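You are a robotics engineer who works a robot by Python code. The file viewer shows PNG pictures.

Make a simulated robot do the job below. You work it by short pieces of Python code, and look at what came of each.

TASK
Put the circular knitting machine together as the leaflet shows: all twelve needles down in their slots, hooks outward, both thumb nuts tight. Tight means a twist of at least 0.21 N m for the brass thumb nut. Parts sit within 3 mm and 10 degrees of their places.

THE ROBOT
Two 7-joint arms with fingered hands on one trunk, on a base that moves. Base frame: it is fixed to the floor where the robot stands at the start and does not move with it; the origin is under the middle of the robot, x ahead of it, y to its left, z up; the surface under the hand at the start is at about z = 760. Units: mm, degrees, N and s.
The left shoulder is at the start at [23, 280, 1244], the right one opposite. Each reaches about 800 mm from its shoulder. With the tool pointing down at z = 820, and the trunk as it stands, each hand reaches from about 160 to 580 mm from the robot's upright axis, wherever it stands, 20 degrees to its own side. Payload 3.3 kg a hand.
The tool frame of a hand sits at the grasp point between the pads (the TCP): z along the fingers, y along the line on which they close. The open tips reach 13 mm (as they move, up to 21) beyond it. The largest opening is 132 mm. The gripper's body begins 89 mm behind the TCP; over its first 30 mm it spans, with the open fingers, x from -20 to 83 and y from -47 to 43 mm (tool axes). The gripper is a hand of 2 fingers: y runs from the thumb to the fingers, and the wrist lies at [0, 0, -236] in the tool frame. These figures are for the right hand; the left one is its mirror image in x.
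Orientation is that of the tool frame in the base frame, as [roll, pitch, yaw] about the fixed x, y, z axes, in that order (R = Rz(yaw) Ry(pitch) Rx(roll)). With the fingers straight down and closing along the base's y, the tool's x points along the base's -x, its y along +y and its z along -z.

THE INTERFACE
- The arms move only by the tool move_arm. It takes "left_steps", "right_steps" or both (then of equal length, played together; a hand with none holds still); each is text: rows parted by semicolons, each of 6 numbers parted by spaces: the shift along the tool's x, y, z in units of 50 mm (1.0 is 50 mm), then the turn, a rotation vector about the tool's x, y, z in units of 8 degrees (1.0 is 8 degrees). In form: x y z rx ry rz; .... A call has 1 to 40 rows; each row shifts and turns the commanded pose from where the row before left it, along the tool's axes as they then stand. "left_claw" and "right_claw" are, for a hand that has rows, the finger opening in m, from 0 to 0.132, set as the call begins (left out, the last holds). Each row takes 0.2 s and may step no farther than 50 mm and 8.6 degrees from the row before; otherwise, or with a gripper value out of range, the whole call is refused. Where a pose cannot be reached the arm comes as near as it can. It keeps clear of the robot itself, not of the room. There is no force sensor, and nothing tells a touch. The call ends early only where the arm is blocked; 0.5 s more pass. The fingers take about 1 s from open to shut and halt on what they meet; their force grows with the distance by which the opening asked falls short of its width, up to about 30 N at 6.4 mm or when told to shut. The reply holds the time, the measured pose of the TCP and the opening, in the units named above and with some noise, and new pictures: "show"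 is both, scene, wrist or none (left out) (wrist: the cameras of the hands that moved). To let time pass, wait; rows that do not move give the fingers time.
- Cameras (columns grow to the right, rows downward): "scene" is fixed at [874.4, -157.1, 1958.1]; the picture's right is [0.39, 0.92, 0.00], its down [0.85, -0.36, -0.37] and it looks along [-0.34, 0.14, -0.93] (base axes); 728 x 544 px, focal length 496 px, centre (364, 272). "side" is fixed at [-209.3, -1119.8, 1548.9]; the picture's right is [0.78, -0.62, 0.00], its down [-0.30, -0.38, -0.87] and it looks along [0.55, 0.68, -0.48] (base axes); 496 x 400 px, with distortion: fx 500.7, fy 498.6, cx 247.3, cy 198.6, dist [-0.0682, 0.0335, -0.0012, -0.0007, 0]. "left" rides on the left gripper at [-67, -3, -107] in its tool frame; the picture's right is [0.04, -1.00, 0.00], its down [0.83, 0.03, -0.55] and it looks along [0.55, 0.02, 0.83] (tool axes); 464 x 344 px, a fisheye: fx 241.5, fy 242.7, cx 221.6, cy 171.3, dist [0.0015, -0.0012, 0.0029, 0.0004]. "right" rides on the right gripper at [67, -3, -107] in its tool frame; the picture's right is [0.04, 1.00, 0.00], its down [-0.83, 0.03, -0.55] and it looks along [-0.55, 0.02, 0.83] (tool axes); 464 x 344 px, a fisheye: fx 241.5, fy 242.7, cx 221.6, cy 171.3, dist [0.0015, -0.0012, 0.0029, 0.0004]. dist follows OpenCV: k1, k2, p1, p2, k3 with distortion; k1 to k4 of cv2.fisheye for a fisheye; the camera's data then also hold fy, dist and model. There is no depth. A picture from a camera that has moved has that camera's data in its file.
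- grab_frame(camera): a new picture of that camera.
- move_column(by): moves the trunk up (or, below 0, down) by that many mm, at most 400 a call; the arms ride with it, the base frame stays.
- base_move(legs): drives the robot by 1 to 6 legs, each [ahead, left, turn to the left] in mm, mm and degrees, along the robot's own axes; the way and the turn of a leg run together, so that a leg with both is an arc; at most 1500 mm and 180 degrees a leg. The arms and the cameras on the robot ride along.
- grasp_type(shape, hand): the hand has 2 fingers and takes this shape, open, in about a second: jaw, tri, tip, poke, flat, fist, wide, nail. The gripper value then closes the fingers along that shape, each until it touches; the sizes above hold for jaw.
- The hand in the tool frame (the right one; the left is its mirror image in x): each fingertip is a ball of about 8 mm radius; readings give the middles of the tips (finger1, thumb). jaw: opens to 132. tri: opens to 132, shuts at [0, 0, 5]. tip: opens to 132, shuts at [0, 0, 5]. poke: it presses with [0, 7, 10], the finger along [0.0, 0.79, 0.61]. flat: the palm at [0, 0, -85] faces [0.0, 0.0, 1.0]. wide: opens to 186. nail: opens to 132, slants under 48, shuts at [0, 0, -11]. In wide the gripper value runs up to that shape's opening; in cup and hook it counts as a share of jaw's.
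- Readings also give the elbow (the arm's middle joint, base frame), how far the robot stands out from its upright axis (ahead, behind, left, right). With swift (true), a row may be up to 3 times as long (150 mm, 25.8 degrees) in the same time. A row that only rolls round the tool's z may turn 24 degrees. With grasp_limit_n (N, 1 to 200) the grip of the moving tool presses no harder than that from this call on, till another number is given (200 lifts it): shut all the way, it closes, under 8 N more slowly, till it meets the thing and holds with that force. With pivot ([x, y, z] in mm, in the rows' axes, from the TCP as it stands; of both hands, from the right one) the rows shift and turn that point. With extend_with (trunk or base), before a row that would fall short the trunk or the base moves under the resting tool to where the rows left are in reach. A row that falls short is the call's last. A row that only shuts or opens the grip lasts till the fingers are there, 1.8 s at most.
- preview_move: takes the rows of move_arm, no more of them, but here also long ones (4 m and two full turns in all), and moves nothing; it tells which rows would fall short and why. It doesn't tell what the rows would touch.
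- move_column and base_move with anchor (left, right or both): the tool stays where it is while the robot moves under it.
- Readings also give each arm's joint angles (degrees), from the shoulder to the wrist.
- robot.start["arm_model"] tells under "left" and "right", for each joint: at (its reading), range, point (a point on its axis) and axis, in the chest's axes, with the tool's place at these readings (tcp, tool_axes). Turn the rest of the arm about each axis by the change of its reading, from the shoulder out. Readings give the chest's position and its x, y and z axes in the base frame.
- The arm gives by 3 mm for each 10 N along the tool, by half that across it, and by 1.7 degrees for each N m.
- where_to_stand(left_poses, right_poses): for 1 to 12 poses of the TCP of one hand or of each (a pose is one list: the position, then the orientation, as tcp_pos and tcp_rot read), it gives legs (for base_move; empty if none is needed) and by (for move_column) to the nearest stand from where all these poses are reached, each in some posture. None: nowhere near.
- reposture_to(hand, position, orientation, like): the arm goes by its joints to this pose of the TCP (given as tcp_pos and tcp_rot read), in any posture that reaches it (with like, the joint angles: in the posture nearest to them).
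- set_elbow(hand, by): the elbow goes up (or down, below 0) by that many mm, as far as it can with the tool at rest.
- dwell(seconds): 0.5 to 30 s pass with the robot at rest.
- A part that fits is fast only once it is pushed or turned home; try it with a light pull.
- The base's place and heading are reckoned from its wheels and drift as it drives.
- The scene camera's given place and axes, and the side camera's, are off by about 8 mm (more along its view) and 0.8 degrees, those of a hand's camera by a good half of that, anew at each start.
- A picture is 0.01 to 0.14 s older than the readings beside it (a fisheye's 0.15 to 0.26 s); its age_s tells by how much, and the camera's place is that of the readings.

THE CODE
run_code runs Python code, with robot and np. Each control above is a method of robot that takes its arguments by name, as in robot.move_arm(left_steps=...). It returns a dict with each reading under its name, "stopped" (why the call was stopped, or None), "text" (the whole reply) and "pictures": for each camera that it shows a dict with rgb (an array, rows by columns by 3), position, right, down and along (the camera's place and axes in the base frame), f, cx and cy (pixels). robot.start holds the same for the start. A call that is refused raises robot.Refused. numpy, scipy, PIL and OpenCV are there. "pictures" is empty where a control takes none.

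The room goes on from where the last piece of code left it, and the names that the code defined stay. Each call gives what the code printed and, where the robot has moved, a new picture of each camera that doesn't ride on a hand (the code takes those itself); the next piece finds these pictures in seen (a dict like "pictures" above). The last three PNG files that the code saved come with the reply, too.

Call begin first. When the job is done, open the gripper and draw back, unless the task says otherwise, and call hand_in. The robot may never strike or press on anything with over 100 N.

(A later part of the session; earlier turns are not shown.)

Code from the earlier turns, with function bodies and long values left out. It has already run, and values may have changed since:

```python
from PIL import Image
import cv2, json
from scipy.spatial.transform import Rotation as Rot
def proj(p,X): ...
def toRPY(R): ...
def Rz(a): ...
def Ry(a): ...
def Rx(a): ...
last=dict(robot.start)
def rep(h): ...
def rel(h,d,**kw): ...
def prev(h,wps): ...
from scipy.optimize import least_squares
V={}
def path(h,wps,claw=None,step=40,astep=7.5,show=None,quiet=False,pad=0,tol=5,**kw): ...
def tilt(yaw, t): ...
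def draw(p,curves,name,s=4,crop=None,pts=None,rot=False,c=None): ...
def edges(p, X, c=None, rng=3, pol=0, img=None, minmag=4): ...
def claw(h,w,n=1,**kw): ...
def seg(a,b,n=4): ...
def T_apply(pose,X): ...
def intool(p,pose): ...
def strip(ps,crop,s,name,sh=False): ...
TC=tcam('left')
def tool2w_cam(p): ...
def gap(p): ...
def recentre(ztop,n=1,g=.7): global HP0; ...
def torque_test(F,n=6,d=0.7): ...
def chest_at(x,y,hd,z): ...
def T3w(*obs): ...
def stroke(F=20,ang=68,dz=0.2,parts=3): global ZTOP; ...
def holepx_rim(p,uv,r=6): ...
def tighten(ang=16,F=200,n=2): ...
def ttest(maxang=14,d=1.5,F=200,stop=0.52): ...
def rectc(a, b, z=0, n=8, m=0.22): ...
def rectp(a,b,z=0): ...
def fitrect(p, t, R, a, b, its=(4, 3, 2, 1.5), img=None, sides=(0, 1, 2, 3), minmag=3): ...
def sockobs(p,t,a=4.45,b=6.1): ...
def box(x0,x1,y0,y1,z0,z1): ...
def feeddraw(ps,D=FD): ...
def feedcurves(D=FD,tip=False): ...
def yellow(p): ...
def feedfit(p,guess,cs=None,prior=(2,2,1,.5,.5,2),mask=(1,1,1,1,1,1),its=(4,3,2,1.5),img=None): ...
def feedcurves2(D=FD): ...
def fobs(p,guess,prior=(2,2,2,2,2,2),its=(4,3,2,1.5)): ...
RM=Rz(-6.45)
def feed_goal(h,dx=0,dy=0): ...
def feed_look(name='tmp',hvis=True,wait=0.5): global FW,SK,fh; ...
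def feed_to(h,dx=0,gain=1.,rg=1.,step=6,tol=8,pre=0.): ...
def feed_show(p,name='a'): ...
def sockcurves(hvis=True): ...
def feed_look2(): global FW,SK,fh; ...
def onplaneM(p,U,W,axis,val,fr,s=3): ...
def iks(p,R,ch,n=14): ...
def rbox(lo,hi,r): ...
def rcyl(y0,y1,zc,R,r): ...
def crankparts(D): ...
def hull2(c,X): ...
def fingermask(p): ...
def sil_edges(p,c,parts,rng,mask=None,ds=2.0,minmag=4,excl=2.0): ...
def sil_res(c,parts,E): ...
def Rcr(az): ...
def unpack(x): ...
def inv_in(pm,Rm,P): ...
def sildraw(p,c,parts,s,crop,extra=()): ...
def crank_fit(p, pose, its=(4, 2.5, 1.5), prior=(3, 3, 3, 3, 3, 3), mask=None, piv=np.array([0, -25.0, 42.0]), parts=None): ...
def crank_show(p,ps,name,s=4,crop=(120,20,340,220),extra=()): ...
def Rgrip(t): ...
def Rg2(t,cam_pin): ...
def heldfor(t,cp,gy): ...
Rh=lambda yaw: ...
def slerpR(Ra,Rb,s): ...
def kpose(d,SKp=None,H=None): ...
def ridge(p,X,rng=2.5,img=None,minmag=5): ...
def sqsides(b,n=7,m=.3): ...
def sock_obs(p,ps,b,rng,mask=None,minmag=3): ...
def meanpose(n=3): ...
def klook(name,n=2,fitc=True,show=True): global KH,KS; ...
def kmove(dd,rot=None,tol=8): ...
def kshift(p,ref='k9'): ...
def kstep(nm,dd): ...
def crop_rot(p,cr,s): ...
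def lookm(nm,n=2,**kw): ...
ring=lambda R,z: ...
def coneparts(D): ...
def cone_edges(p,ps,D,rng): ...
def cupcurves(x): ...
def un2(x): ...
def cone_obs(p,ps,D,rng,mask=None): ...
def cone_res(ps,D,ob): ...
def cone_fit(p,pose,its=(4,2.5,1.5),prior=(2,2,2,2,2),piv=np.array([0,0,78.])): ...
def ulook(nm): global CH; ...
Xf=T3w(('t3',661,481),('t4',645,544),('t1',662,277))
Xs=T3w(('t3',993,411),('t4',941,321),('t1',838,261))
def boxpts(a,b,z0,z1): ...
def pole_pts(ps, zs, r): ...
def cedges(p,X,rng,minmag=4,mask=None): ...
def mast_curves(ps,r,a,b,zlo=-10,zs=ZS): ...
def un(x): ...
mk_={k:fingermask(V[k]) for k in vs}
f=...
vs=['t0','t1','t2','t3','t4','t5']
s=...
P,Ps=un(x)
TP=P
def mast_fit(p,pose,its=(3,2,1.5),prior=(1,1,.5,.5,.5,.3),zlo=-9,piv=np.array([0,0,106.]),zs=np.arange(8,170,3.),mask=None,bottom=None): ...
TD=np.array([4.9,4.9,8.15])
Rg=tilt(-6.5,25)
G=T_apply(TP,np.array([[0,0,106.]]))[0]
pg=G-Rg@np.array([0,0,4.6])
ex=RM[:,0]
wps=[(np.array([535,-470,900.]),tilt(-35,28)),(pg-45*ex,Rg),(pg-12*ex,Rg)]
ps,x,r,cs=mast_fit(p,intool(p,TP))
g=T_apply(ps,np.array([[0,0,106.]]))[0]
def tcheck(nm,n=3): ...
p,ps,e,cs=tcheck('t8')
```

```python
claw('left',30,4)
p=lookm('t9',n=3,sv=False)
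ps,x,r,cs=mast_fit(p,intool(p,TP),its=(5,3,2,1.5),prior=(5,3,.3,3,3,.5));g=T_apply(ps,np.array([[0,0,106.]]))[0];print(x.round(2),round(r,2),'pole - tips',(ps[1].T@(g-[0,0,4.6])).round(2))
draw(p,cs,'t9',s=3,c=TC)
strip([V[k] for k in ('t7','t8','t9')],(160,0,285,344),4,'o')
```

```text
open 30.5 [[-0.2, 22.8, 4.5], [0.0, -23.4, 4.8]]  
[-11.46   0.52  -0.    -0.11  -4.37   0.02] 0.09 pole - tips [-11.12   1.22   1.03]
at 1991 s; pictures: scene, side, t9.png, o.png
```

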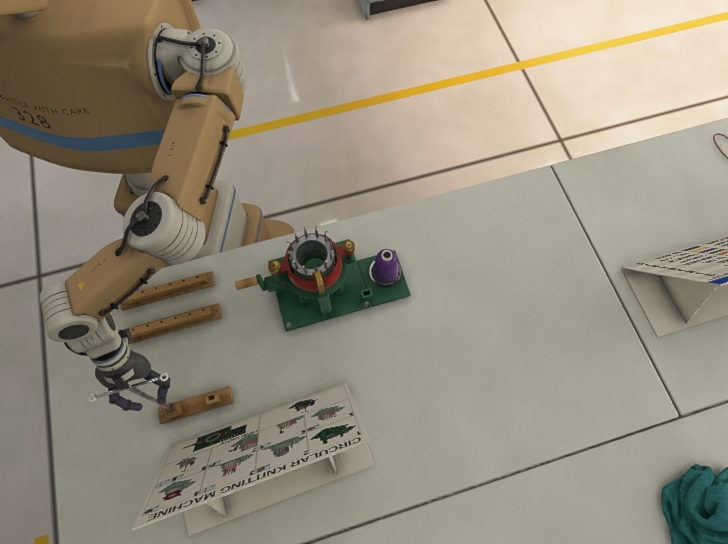

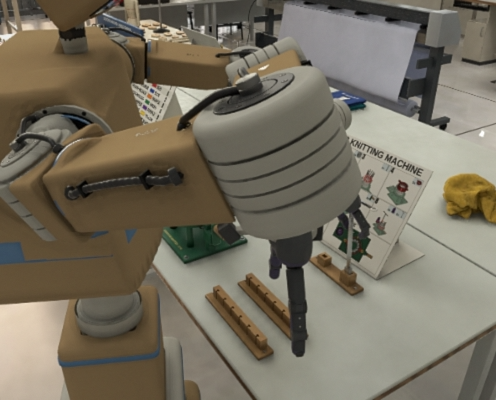

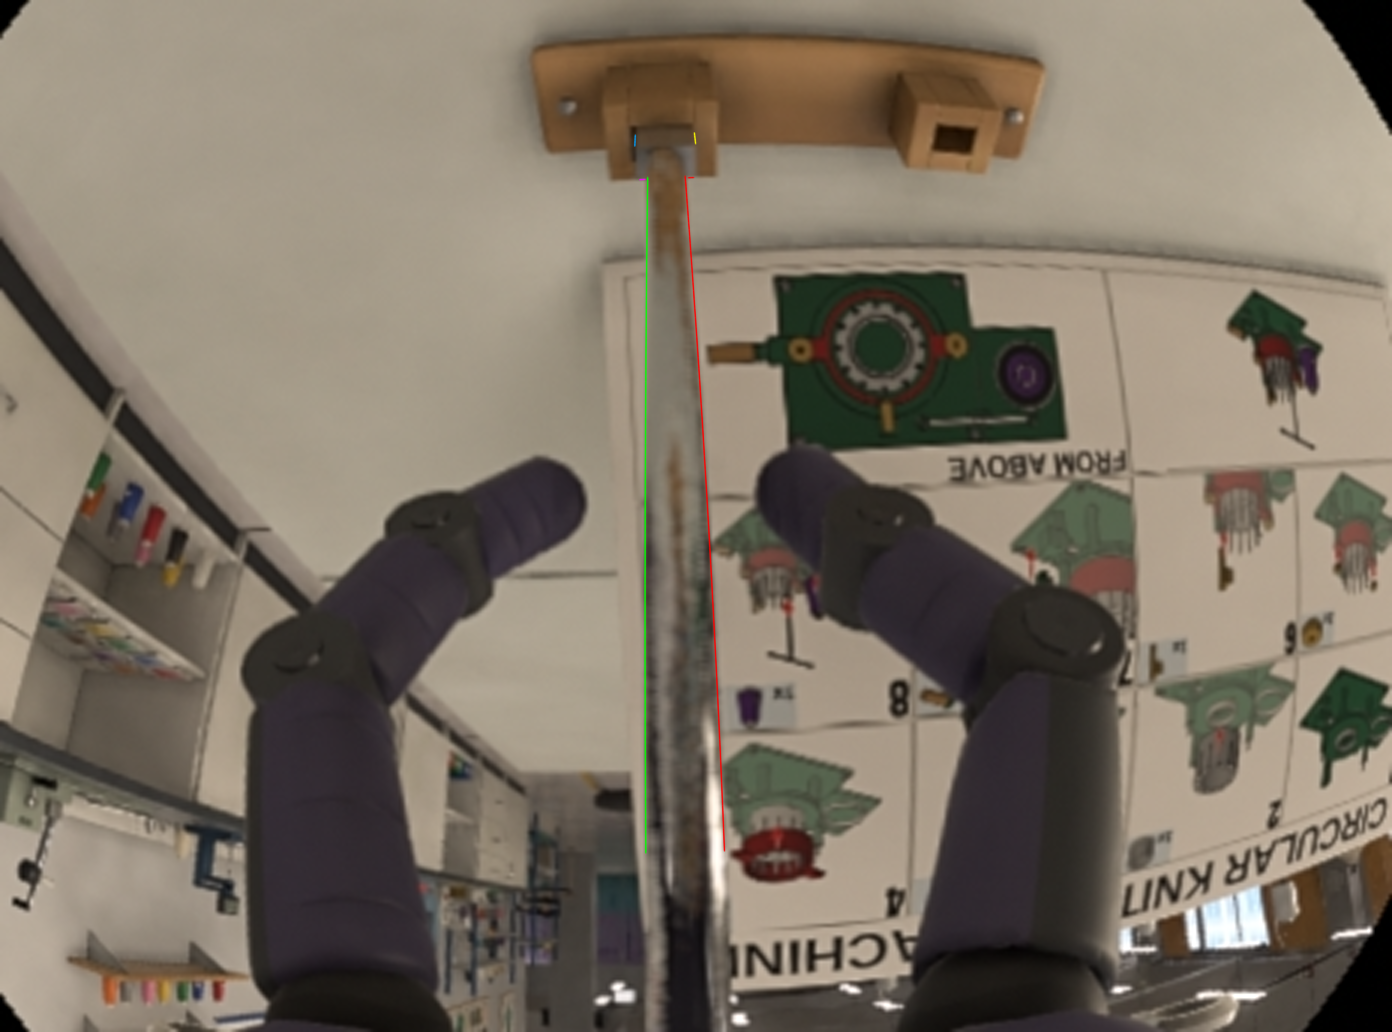

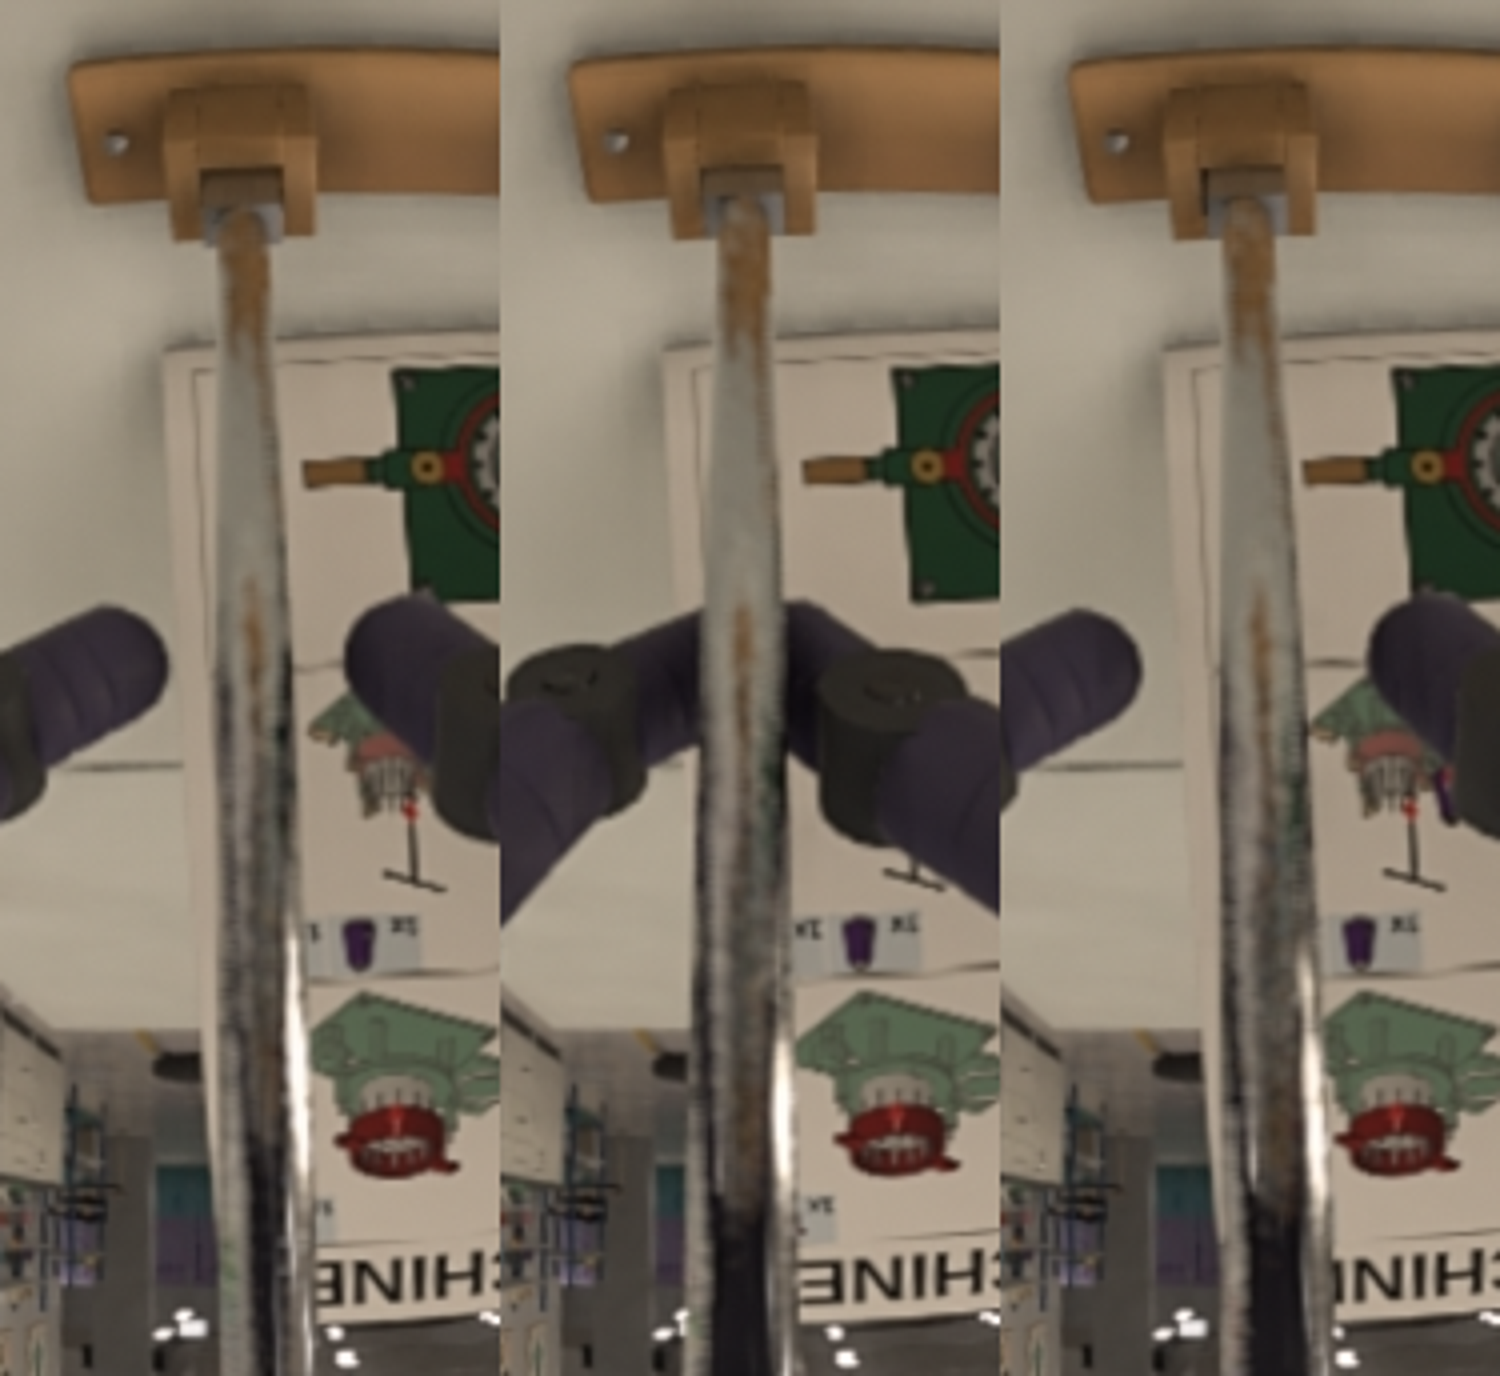

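```python
rel('left',RM@np.array([-14,0,0]),step=3,claw=44)
lookm('t10',sv=False)
path('left',[(np.array([545,-500,915.]),tilt(-6,24)),(np.array([555,-500,845.]),tilt(-6,24))],step=15,claw=50)
lookm('t3b',n=3,sv=False)
path('left',[(np.array([530,-497,925.]),tilt(-6,24))],step=20)
lookm('t2b',n=3,sv=False)
path('left',[(np.array([500,-497,1000.]),tilt(-6,20)),(np.array([505,-497,1045.]),tilt(-6,12)),(np.array([535,-497,1045.]),tilt(-6,8))],step=20)
lookm('t1b',n=3,sv=False)
strip([V[k] for k in ('t1','t1b')],(110,40,330,260),4,'o')
strip([V[k] for k in ('t3','t3b')],(175,90,265,180),10,'o2',sh=True)
strip([V[k] for k in ('t2','t2b')],(60,40,400,344),2.8,'o3')
```

```text
left pos [ 573.4 -506.7  924.2] rot [179.9 -25.1  -6.5] err [-1.88 -1.58 -0.08] aerr [-0.1  -0.09 -0.04] open 42.0 q [  85.    2. -106.   61.  -70.  -22.   84.] t 1992.8
left pos [ 553.3 -501.5  845.1] rot [180.  -24.   -6.1] err [-1.7 -1.5  0.1] aerr [ 0.   0.  -0.1] open 48.9 q [  75.   -2. -111.   53.  -60.  -24.   80.] t 1996.3
left pos [ 530.2 -497.   925.5] rot [179.9 -24.1  -5.9] err [0.2 0.  0.5] aerr [-0.1  -0.09  0.06] open 48.9 q [  86.    2. -107.   73.  -74.  -24.   96.] t 1999.8
left pos [ 533.6 -498.9 1044.6] rot [-179.9   -7.9   -6.1] err [-1.4 -1.9 -0.4] aerr [ 0.11  0.09 -0.09] open 49.1 q [ 111.    0. -121.   67.  -69.   22.   91.] t 2004.3
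at 2006 s; pictures: scene, side, o.png, o2.png, o3.png
```

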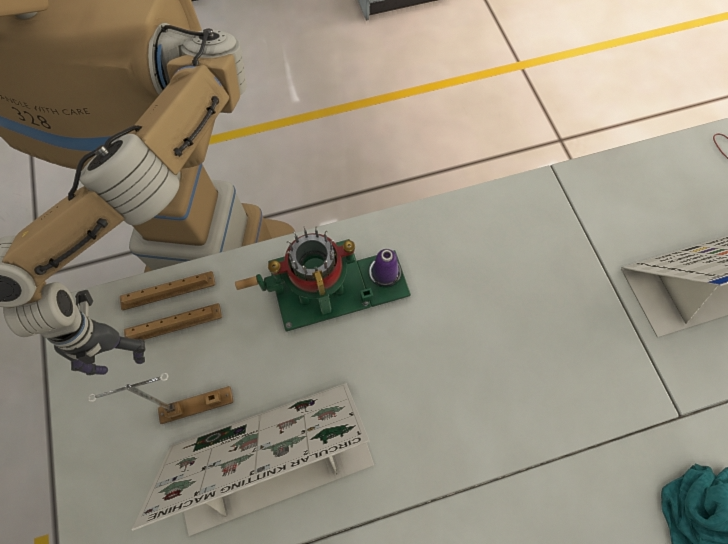

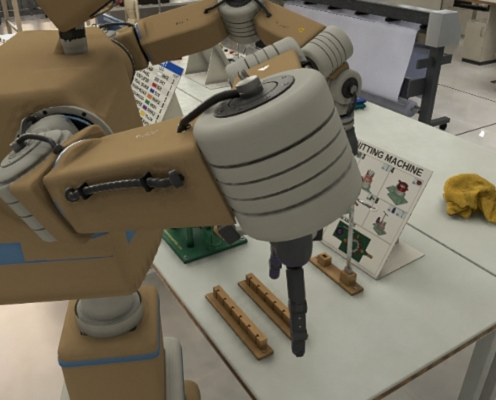

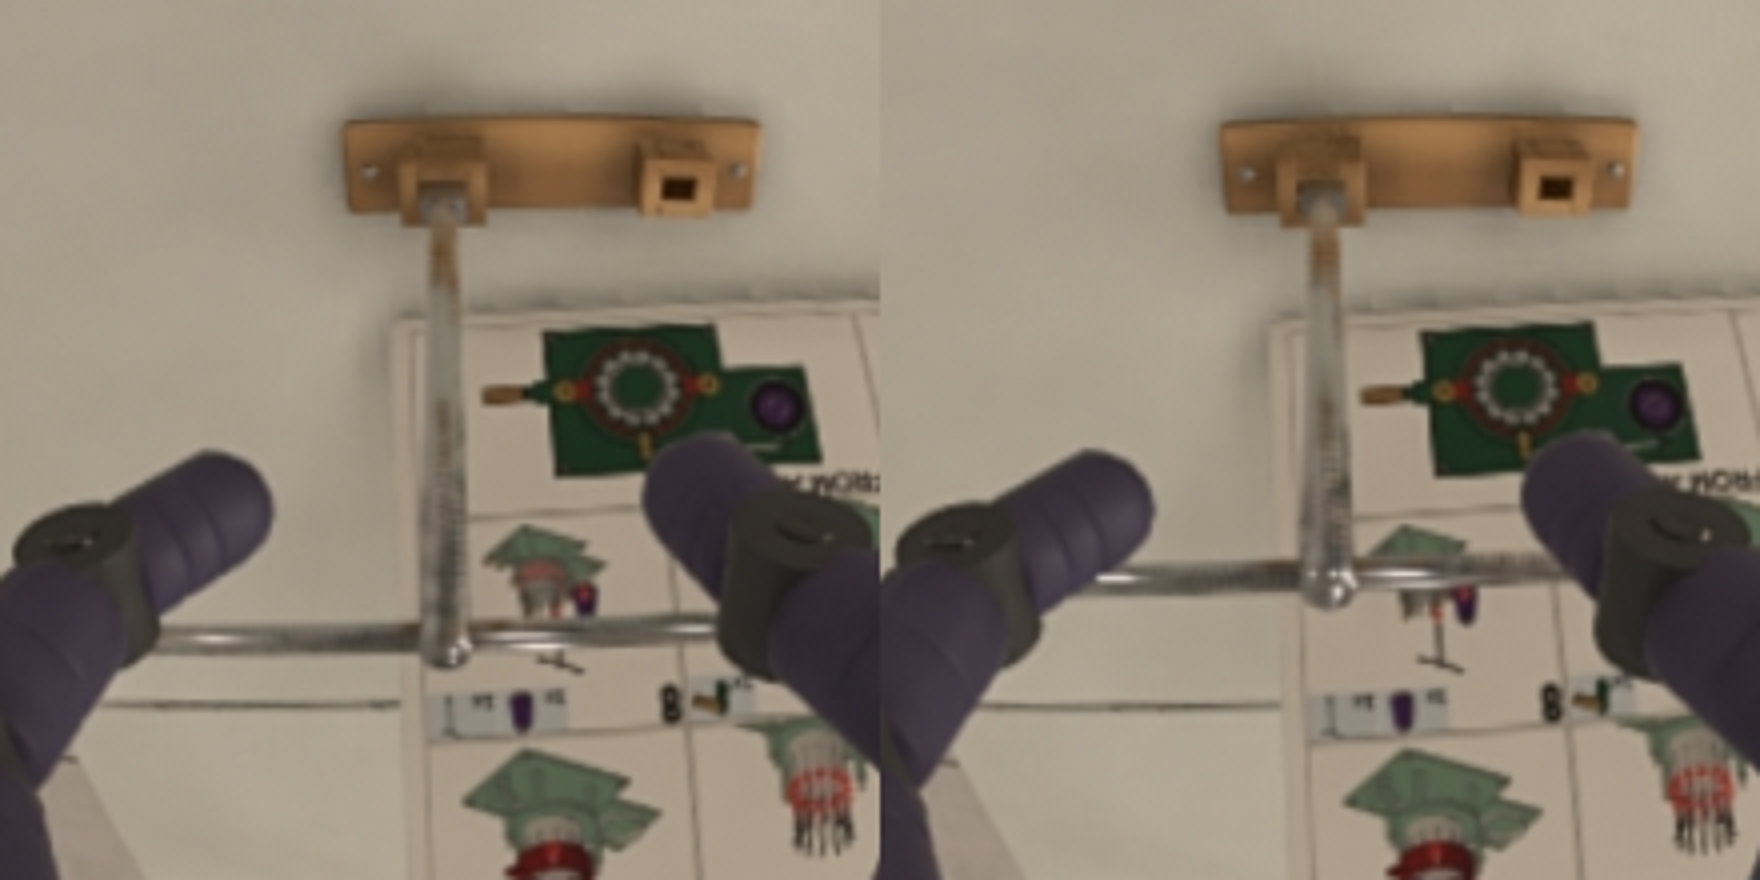

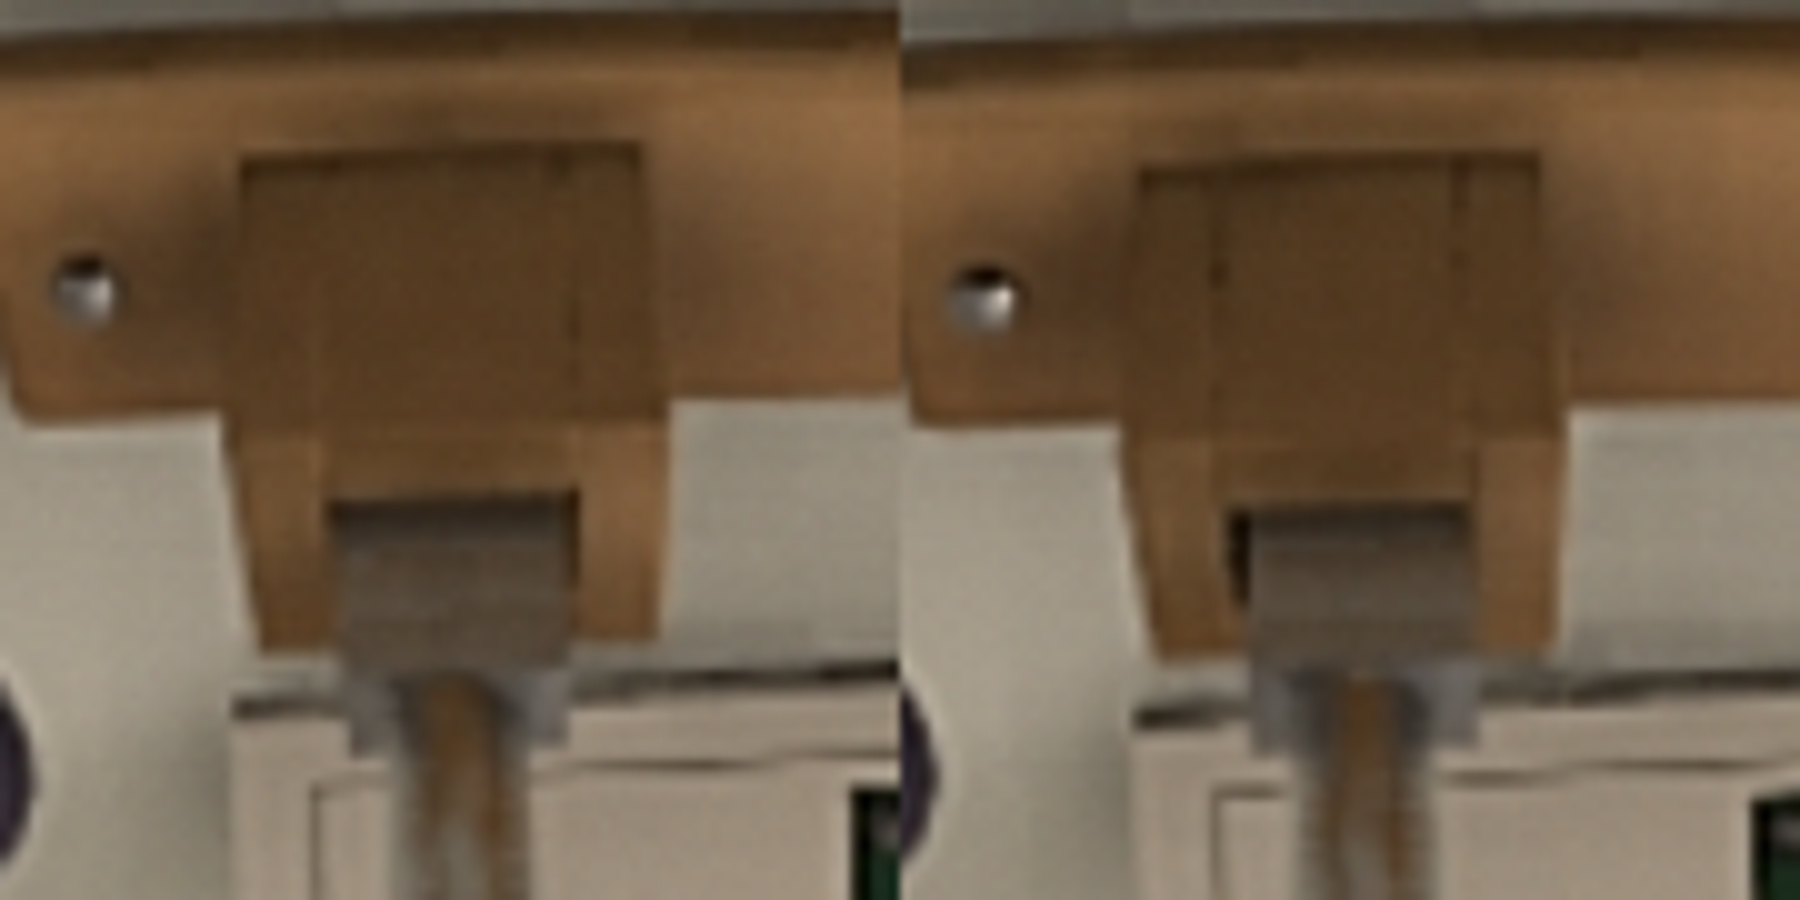

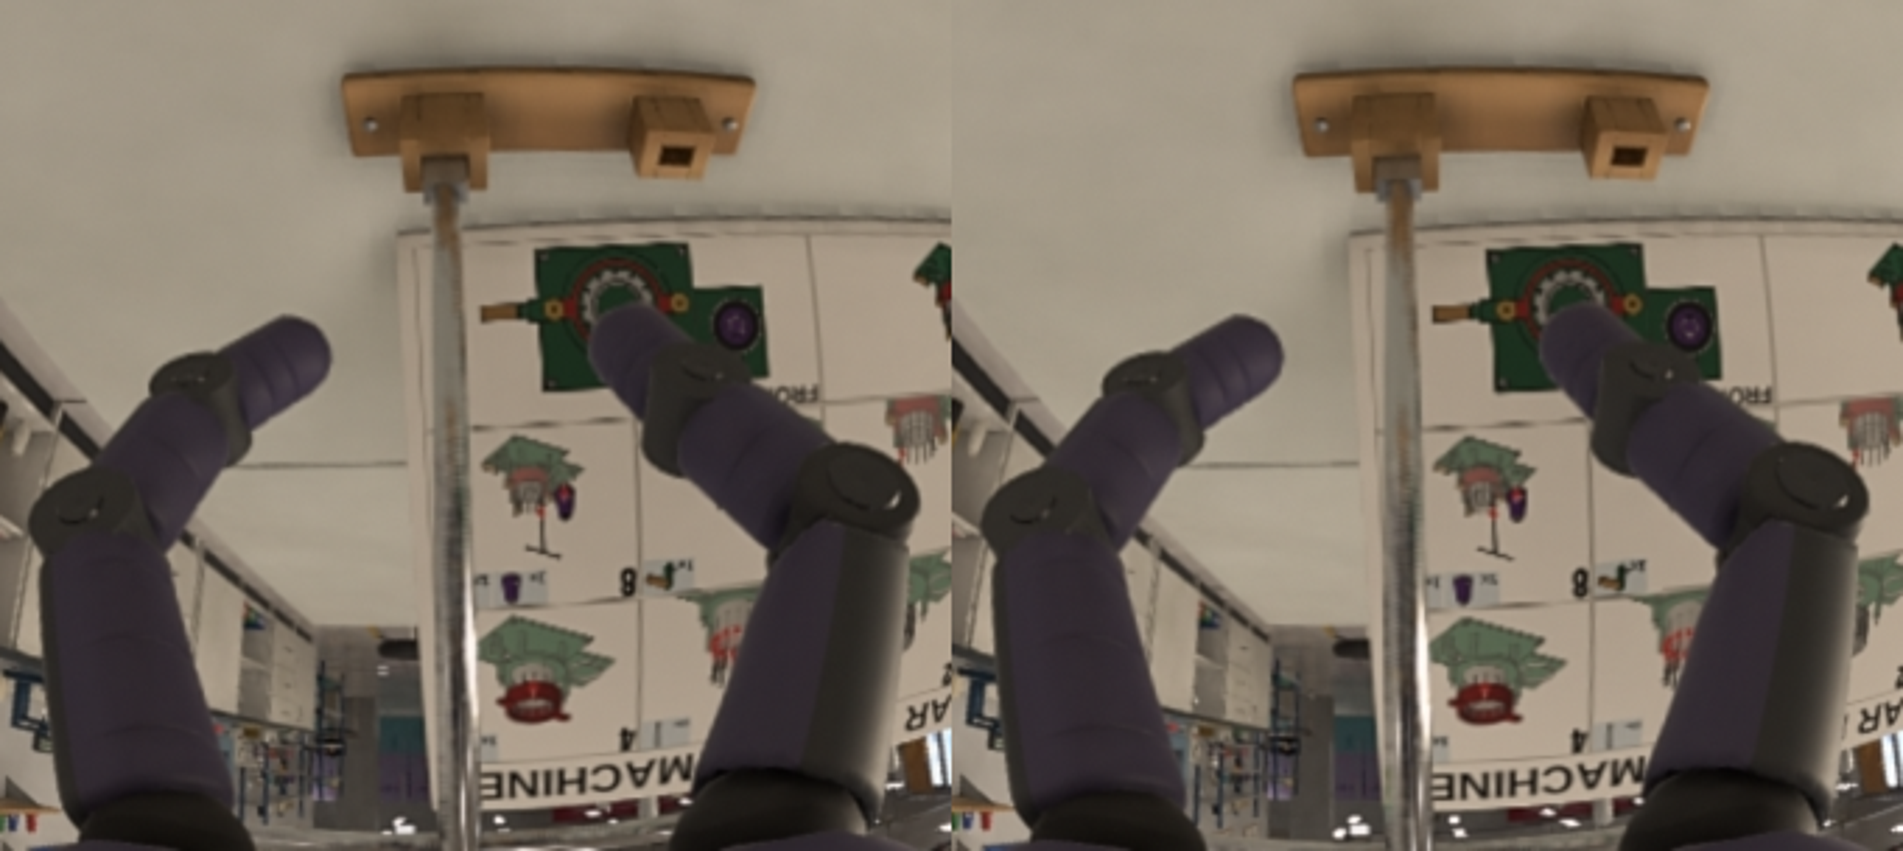

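```python
A=T3w(('t2',773,451),('t4',861+0,560) ) if False else None
La=T3w(('t2',968,468),('t4',1206,481),('t5',1226,261),('t1',913,424),('t0',697,447))
Lb=T3w(('t2',1048,372),('t3',1130,478),('t4',1263,281),('t1',972,356))
Lc=T3w(('t2',863,743),('t1',834,647),('t0',609,638),('t3',887,917))
Ld=T3w(('t2',607,371),('t3',597,483),('t4',728,540),('t5',788,375),('t1',624,361))
Le=T3w(('t2',1217,690),('t1',1162,612))
Q=np.array([La,Lb,Lc,Ld]);n=np.linalg.svd(Q-Q.mean(0))[2][2];print(n,(Q-Q.mean(0))@n,(Le-Q.mean(0))@n)
```

```text
[ 695.3 -378.8  808.6] [[1.1, -0.1], [-0.0, 0.0], [-0.7, -0.9], [-0.3, 0.6], [-0.3, 0.1]]
[ 675.7 -330.6  770.5] [[0.4, -0.0], [0.2, -0.1], [-0.1, -0.0], [-0.4, 0.2]]
[ 749.  -442.2  914.6] [[-1.3, 0.2], [0.4, -0.4], [-0.3, 0.5], [1.5, -0.4]]
[ 660.4 -541.   761.5] [[0.3, 0.0], [-0.1, 0.1], [0.6, -0.0], [-1.1, -0.3], [-0.1, 0.4]]
[ 763.9 -240.1  914.8] [[-0.7, 0.2], [0.6, -0.3]]
[ 0.88 -0.04 -0.48] [ 0.67 -0.43 -0.18 -0.06] 3.6835145844430452
at 2006 s; pictures: none, as the robot has not moved
```

```python
Q=np.array([La,Lb,Lc,Ld,Le]);n0=np.linalg.svd(Q-Q.mean(0))[2][2];n0*=np.sign(n0[0]);eu=np.cross([0,0,1],n0);eu/=np.linalg.norm(eu);ev=np.cross(n0,eu)
PL=[Ld-n0*((Ld-Q.mean(0))@n0),np.c_[eu,ev,n0]];print(PL)
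SC=1.0;UU,VV=np.meshgrid(np.arange(-10,400,SC),np.arange(-10,290,SC))
def camof(pose):
    return tool2w_cam(dict(tcp=pose))
def occl(p,pose):
    m=fingermask(p).astype(np.uint8)
    a=p['rgb'].astype(float);m=cv2.morphologyEx(m,cv2.MORPH_OPEN,np.ones((13,13),np.uint8));m=cv2.dilate(m,np.ones((19,19),np.uint8))
    m[300:,60:400]=1;c=camof(pose)
    for lean in (0,-4.3):
        ps=(Xf,Rz(-6.5)@Ry(lean));ps=(ps[0]+[-2.5*(lean<0),0,0],ps[1])
        for X in (seg([0,0,-10],[0,0,203],30),seg([0,-84,198],[0,84,198],30)):
            W_=T_apply(ps,X);ok=(W_-c['position'])@c['along']>0;uv=proj(c,W_[ok]);dd=np.linalg.norm(W_[ok]-c['position'],axis=1)
            for i in range(len(uv)-1): cv2.line(m,tuple(np.round(uv[i]).astype(int).tolist()),tuple(np.round(uv[i+1]).astype(int).tolist()),1,int(241*17/dd[i]))
    yy,xx=np.mgrid[:344,:464];m[np.hypot(xx-221.6,yy-171.3)>250]=1;m[:3]=1;m[-3:]=1;m[:,:3]=1;m[:,-3:]=1
    return m
def rectify(p,pose):
    X=PL[0]+UU.reshape(-1,1)*PL[1][:,0]+VV.reshape(-1,1)*PL[1][:,1];uv=proj(camof(pose),X).astype(np.float32).reshape(*UU.shape,2)
    g=cv2.remap(cv2.cvtColor(p['rgb'],cv2.COLOR_RGB2GRAY).astype(np.float32),uv[...,0],uv[...,1],cv2.INTER_CUBIC)
    m=cv2.remap(1-occl(p,pose),uv[...,0],uv[...,1],cv2.INTER_NEAREST)
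    g=np.log(np.clip(g,10,255));g=cv2.GaussianBlur(g,(0,0),1.3)-cv2.GaussianBlur(g,(0,0),7)
    return g,m
BV=['t0','t1','t2','t3','t4','t5','t6','t7','t8','t9','t10','t3b','t2b','t1b'];POSE={k:V[k]['tcp'] for k in BV}
def match(g,ref,u,v,h=11,r=5):
    T=ref[v-h:v+h+1,u-h:u+h+1];S=g[v-h-r:v+h+r+1,u-h-r:u+h+r+1];C=cv2.matchTemplate(S,T,cv2.TM_CCOEFF_NORMED);j,i=np.unravel_index(C.argmax(),C.shape)
    if C[j,i]<.85 or min(i,j)<1 or max(i,j)>2*r-1: return None
    Z=C[j-1:j+2,i-1:i+2];gr=np.array([Z[1,2]-Z[1,0],Z[2,1]-Z[0,1]])/2;H=np.array([[Z[1,2]+Z[1,0]-2*Z[1,1],(Z[2,2]+Z[0,0]-Z[0,2]-Z[2,0])/4],[0,Z[2,1]+Z[0,1]-2*Z[1,1]]]);H[1,0]=H[0,1]
    if np.linalg.eigvalsh(-H)[0]<0.015: return None
    return np.array([i-r,j-r])-np.linalg.solve(H,gr)
def track(views,refimg=None):
    G={k:rectify(V[k],POSE[k]) for k in views}
    if refimg is None:
        w=sum(m.astype(float) for g,m in G.values());refimg=(sum(g*m for g,m in G.values())/np.maximum(w,1)).astype(np.float32)
        mk=(cv2.erode((w>=3).astype(np.uint8),np.ones((25,25),np.uint8)));mk[:17]=0;mk[-17:]=0;mk[:,:17]=0;mk[:,-17:]=0
        global FT;FT=cv2.goodFeaturesToTrack(refimg,140,0.03,11,mask=mk,blockSize=9)[:,0].astype(int)
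    O={}
    for k,(g,m) in G.items():
        me=cv2.erode(m,np.ones((23,23),np.uint8));o=[]
        for j,(u,v) in enumerate(FT):
            if not me[v,u]: continue
            d=match(g,refimg,u,v)
            if d is None: continue
            X=PL[0]+PL[1]@np.array([UU[v,u]+d[0]*SC,VV[v,u]+d[1]*SC,0]);o.append((j,*proj(camof(POSE[k]),X)[0]))
        O[k]=np.array(o).reshape(-1,3)
    return O,refimg
HS=Xs.copy();HR=Rz(-6.5)
def hole_obs(k,a=4.85,b=6.8):
    ps=inv_in(*POSE[k],(HS,HR));g=V[k]['rgb'][...,0].astype(float);o=[];m=fingermask(V[k])
    for S in rectc(a,b,0,5,.3):
        for i,q,n,w in edges(V[k],T_apply(ps,S),c=TC,rng=2,pol=0,img=g,minmag=6):
            if not m[int(q[1]),int(q[0])]: o.append((*(S[i]/[a,b,1]),*q,*n))
    return np.array(o).reshape(-1,7)
from scipy.sparse import lil_matrix
HAB=np.array([4.85,6.8])
for it in range(3):
    O,REF=track(BV);HO={k:hole_obs(k,*HAB) for k in BV};F0=np.c_[UU[FT[:,1],FT[:,0]],VV[FT[:,1],FT[:,0]]];nv=len(BV)
    def unb(x):
        Rp=Rot.from_rotvec(np.radians(PL[1]@np.r_[x[1:3],0])).as_matrix()@PL[1];op=PL[0]+PL[1][:,2]*x[0]
        poses={k:(V[k]['tcp'][0]+x[8+6*i:11+6*i],Rot.from_rotvec(np.radians(x[11+6*i:14+6*i])).as_matrix()@V[k]['tcp'][1]) for i,k in enumerate(BV)}
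        Fw=op+(F0+x[8+6*nv:].reshape(-1,2))@Rp[:,:2].T
        return (op,Rp),poses,Fw,HS+x[3:6],HAB+x[6:8]
    def f(x):
        pl,poses,Fw,hs,ab=unb(x);r=[]
        for k in BV:
            c=camof(poses[k]);o=O[k];h=HO[k]
            if len(o): r.append((proj(c,Fw[o[:,0].astype(int)])-o[:,1:]).ravel()/.15)
            if len(h): r.append(((proj(c,hs+(h[:,:3]*np.r_[ab,1])@HR.T)-h[:,3:5])*h[:,5:7]).sum(1)/.3)
        return np.concatenate(r+[x[8:8+6*nv]/np.tile([.7,.7,.7,.15,.15,.15],nv),x[8+6*nv:]/5])
    x=np.zeros(8+6*nv+2*len(FT))
    s=least_squares(f,x,loss='soft_l1',f_scale=1.5,max_nfev=12);x=s.x
    pl,POSE,Fw,HS,HAB=unb(x);PL=list(pl);print(it,np.median(np.abs(s.fun)),x[:8].round(2),[len(O[k]) for k in BV],[len(HO[k]) for k in BV])
for i,k in enumerate(BV): print(k,x[8+6*i:14+6*i].round(2))
print(HS,HAB)
Image.fromarray(np.clip(128+REF*200,0,255).astype(np.uint8)[::-1,::-1]).resize((1230,900)).save('o.png')
```

```text
[array([ 659.54, -540.97,  761.96]), array([[ 0.06,  0.48,  0.87],
       [ 1.  , -0.03, -0.05],
       [-0.  ,  0.87, -0.48]])]
0 0.16850898439405645 [-3.28  1.13  0.01  0.05 -0.04 -0.33  0.03  0.01] [64, 70, 66, 43, 12, 27, 74, 80, 86, 80, 74, 43, 70, 71] [20, 20, 20, 20, 20, 20, 20, 20, 20, 20, 20, 20, 20, 20]
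1 0.14775889305989648 [ 0.07 -0.07 -0.02  0.12 -0.01 -0.06 -0.   -0.  ] [64, 71, 66, 41, 12, 25, 73, 78, 83, 77, 71, 41, 67, 69] [20, 20, 20, 20, 20, 20, 20, 20, 20, 20, 20, 20, 20, 20]
2 0.14923055482815548 [-0.04 -0.   -0.   -0.02 -0.02  0.04 -0.   -0.  ] [64, 70, 65, 41, 12, 25, 73, 79, 83, 77, 72, 41, 67, 69] [20, 20, 20, 20, 20, 20, 20, 20, 20, 20, 20, 20, 20, 20]
t0 [-0.73 -0.42  0.57 -0.06 -0.06 -0.01]
t1 [ 0.12 -0.12  0.18 -0.09  0.01  0.03]
t2 [-1.48  0.58  0.59  0.02 -0.1   0.05]
t3 [-0.66 -0.08 -0.44  0.01 -0.05  0.05]
t4 [ 0.33 -0.33  0.21 -0.02  0.02 -0.02]
t5 [-0.98 -0.87 -0.02 -0.16 -0.11  0.03]
t6 [-0.24  0.19  0.61  0.03  0.02  0.01]
t7 [ 0.59  0.31 -0.2   0.03 -0.   -0.01]
t8 [ 0.62  0.36 -0.07  0.02  0.02 -0.01]
t9 [ 0.57  0.35 -0.1   0.02  0.01 -0.01]
t10 [ 0.24  0.17  0.5   0.01  0.01 -0.01]
t3b [ 0.59  0.32 -0.7   0.    0.09 -0.11]
t2b [-0.27 -0.46 -0.81 -0.05  0.06 -0.09]
t1b [ 0.55 -0.06 -0.42  0.04  0.09 -0.03]
[ 598.28 -418.44  793.08] [4.87 6.8 ]
at 2006 s; pictures: o.png
```

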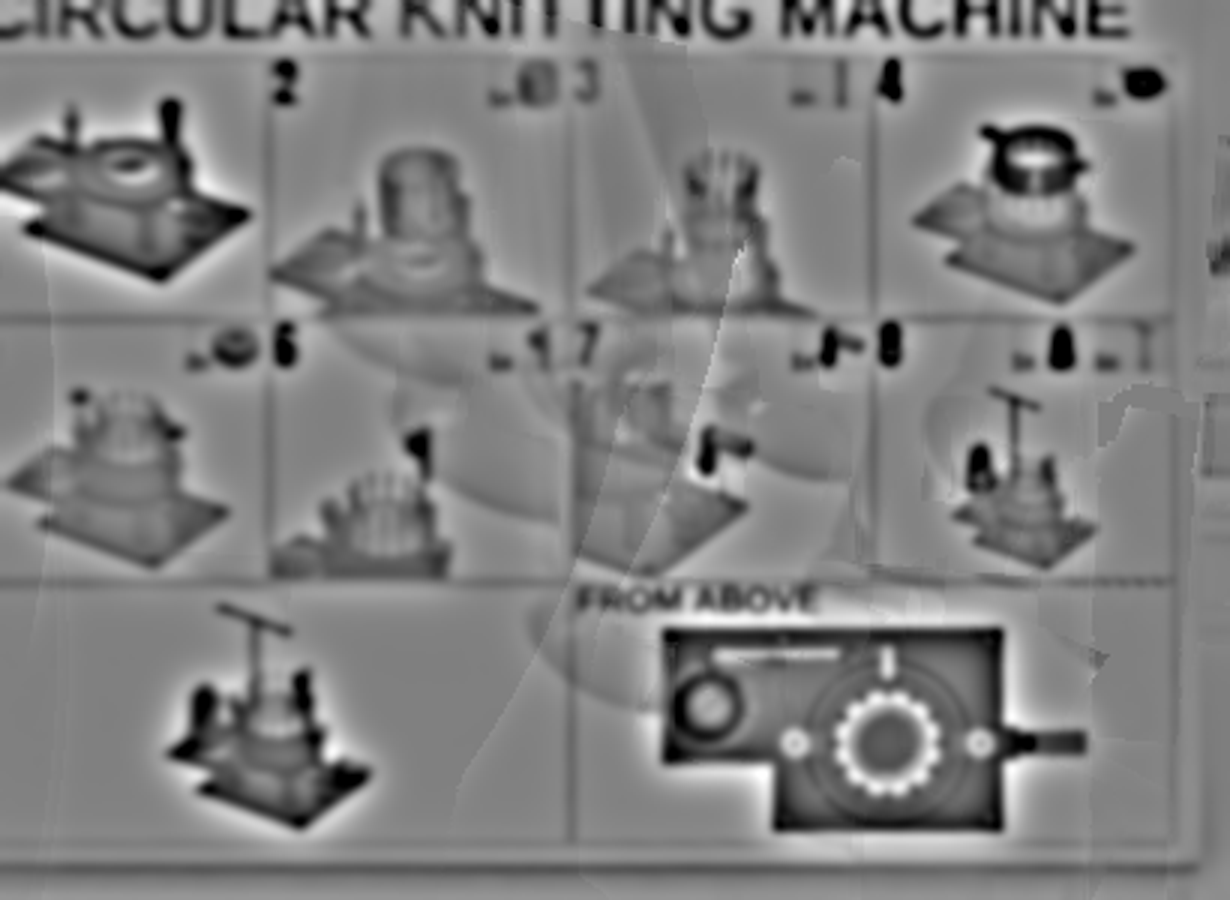

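```python
def bar_pts(ps,ys,zc,r):
    C=T_apply(ps,np.c_[np.zeros(len(ys)),ys,np.full(len(ys),zc)]);v=C-TC['position'];n=np.cross(ps[1][:,1],v);n/=np.linalg.norm(n,axis=1)[:,None]
    return [C+r*n,C-r*n]
def allcurves(ps,D):
    cs=mast_curves(ps,*D[:3],zlo=-9,zs=np.arange(8,188,3.))
    for ys in (np.arange(-60,-9,3.),np.arange(10,61,3.)): cs+=bar_pts(ps,ys,D[3],D[4])
    return cs
SA=['t0','t1','t2','t3','t4','t5','t6','t7'];SB_=['t9','t10','t3b','t2b','t1b']
MK={k:fingermask(V[k]) for k in BV}
for k in MK:
    m=cv2.morphologyEx(MK[k].astype(np.uint8),cv2.MORPH_OPEN,np.ones((13,13),np.uint8));m=cv2.dilate(m,np.ones((17,17),np.uint8));MK[k]=m>0
def un(x):
    return (Xf+x[:3],Rz(-6.5+x[5])@Ry(x[4])@Rx(x[3])),(Xf+x[6:9],Rz(-6.5+x[11])@Ry(x[10])@Rx(x[9])),x[12:17]
x=np.r_[1.2,0,0,0,0,0,-1.5,.8,0.3,0,-4,0,4.85,4.9,8.15,198,3.]
for rg in (3,2,1.5,1.2):
    PA,PB,D=un(x);Os={k:[cedges(V[k],X,rg,mask=MK[k]) for X in allcurves(inv_in(*POSE[k],PA if k in SA else PB),D)] for k in SA+SB_}
    def f(x,det=False):
        PA,PB,D=un(x);r=[]
        for k in SA+SB_:
            for j,(X,E) in enumerate(zip(allcurves(inv_in(*POSE[k],PA if k in SA else PB),D),Os[k])):
                if E: r.append(((proj(TC,X[[e[0] for e in E]])-np.array([e[1] for e in E]))*np.array([e[2] for e in E])).sum(1)*(1 if 2<=j<6 else .6))
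        return np.concatenate(r+[x[3:5]/.05*.5,[(x[8]-x[2]-.3)/.1*.5]])
    s=least_squares(f,x,loss='soft_l1',f_scale=.2);x=s.x
PA,PB,D=un(x);print(PA[0],toRPY(PA[1]),PB[0],toRPY(PB[1]),D.round(2),np.median(np.abs(s.fun)));TD5=D.copy()
for k,Pp in (('t6',PA),('t7',PA),('t8',PB),('t9',PB)):
    ps=inv_in(*POSE[k],Pp);print(k,'pole - tips',(ps[1].T@(T_apply(ps,np.array([[0,0,106.]]))[0]-[0,0,4.6])).round(2))
Image.fromarray(np.hstack([draw(V[k],allcurves(inv_in(*POSE[k],Pp),D),None,s=3.5,crop=(160,30,280,344),c=TC) for k,Pp in (('t1',PA),('t5',PA),('t1b',PB),('t9',PB))])).save('o.png')
```

```text
[ 588.22 -507.75  814.42] [-0.02  0.14 -4.38] [ 586.56 -506.81  814.45] [-0.18 -3.73 -5.65] [  4.87   4.75   8.61 198.82   3.06] 0.1484647242204146
t6 pole - tips [11.57  0.47  0.73]
t7 pole - tips [-1.8   0.22  1.15]
t8 pole - tips [-10.79   1.29   1.1 ]
t9 pole - tips [-10.62   1.32   1.09]
at 2006 s; pictures: o.png
```

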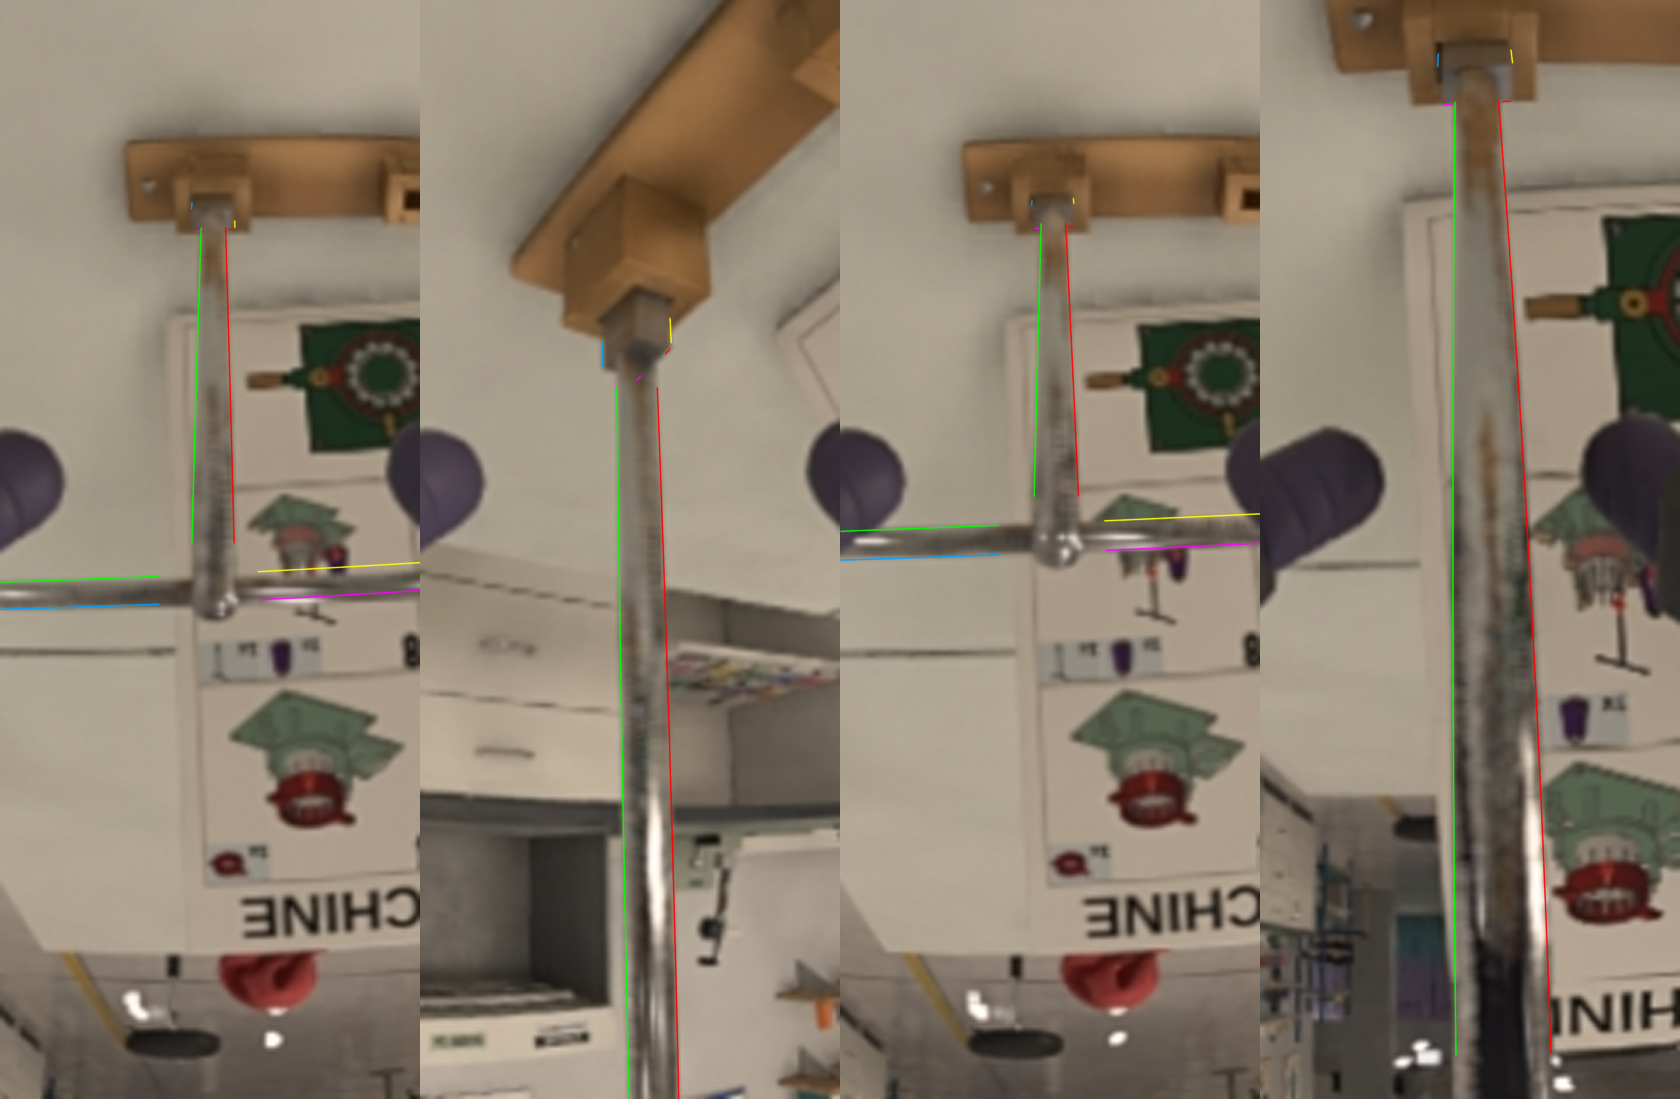

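```python
Fw0=Fw.copy()
FU=(Fw0-PL[0])@PL[1][:,:2]
def locate(k):
    POSE[k]=V[k]['tcp']
    for it in range(2):
        O,_=track([k],REF);o=O[k];h=hole_obs(k,*HAB)
        mk=lambda x:(V[k]['tcp'][0]+x[:3],Rot.from_rotvec(np.radians(x[3:])).as_matrix()@V[k]['tcp'][1])
        def f(x):
            c=camof(mk(x));r=[(proj(c,Fw0[o[:,0].astype(int)])-o[:,1:]).ravel()/.15]
            if len(h): r.append(((proj(c,HS+(h[:,:3]*np.r_[HAB,1])@HR.T)-h[:,3:5])*h[:,5:7]).sum(1)/.3)
            return np.concatenate(r+[x/[.7,.7,.7,.15,.15,.15]])
        s=least_squares(f,np.zeros(6),loss='soft_l1',f_scale=1.5);POSE[k]=mk(s.x)
    print('  loc',k,s.x.round(2),len(o),len(h),round(float(np.median(np.abs(s.fun))),2));return POSE[k]
print(locate('t7')[0])
PBy=(PB[0],Rz(-6.0)@Ry(-3.73)@Rx(-.18))
Hm=(None,Rz(-6.5).T@tilt(-6.5,25))   # tool axes in the mast's axes
Rg=PBy[1]@Hm[1];G=T_apply(PB,np.array([[0,0,106.]]))[0];pg=G-Rg@np.array([0,0,4.6]);ex=PBy[1][:,0];print(pg,toRPY(Rg))
wps=[(np.array([500,-497,1045.]),tilt(-6,12)),(np.array([495,-497,1000.]),tilt(-6,22)),(pg-50*ex,Rg),(pg-12*ex,Rg)]
r=prev('left',wps+[(pg,Rg)]);assert 'every row' in r['text']
path('left',wps,step=15,claw=26)
def tcheck(nm,Pp=None):
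    p=lookm(nm,n=1,sv=False);pose=locate(nm);ps=inv_in(*pose,Pp or PB)
    e=ps[1].T@(T_apply(ps,np.array([[0,0,106.]]))[0]-[0,0,4.6])
    ps2,x,r,cs=mast_fit(p,ps,its=(3,2,1.5),prior=(3,1,.05,.5,1.5,.1));print(nm,'pole - tips',e.round(2),'refit',x.round(2),'open',last['left_opening'])
    return p,ps,e,cs
TD=np.array([4.87,4.9,8.3])
p,ps,e,cs=tcheck('t11')
rel('left',PB[1]@np.r_[e[:2]-[.2,0],0],step=5)
for i in range(4):
    p,ps,e,cs=tcheck('t12')
    if abs(e[0]-.2)<.25 and abs(e[1])<.4: break
    rel('left',PB[1]@np.r_[(e[:2]-[.2,0])*.7,0],quiet=True)
draw(p,cs,'t12',s=3,c=TC)
```

```text
loc t7 [ 0.59  0.31 -0.19  0.03 -0.   -0.01] 79 20 0.15
[ 588.31 -507.89  923.43]
[ 577.53 -505.56  924.26] [179.8  -28.73  -5.91]
every row is in reach
left fingertips at the last pose, as now bent (base frame): [[576.0, -539.0, 920.0], [582.0, -474.0, 920.0]]
left pos [ 565.  -505.2  923.3] rot [179.6 -28.8  -5.7] err [-0.62 -0.9  -0.18] aerr [-0.18 -0.05  0.12] open 26.3 q [  92.   -3. -124.   69.  -62.  -16.   99.] t 2010.6
  loc t11 [ 0.6  -0.05 -0.02  0.08  0.12  0.09] 74 20 0.14
t11 pole - tips [11.99  0.87  0.21] refit [ 0.06 -0.03 -0.    0.08  0.15 -0.  ] open 26.3
left pos [ 576.9 -505.5  924.6] rot [179.7 -28.7  -5.7] err [-0.52 -0.9   0.35] aerr [-0.08  0.04  0.17] open 26.3 q [  92.   -3. -124.   67.  -61.  -15.   97.] t 2012.5
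  loc t12 [ 0.31 -0.19 -0.43  0.1   0.13  0.06] 79 20 0.16
t12 pole - tips [ 0.45  0.28 -0.08] refit [ 0.03  0.   -0.    0.04  0.15 -0.  ] open 26.3
at 2014 s; pictures: scene, side, t12.png
```

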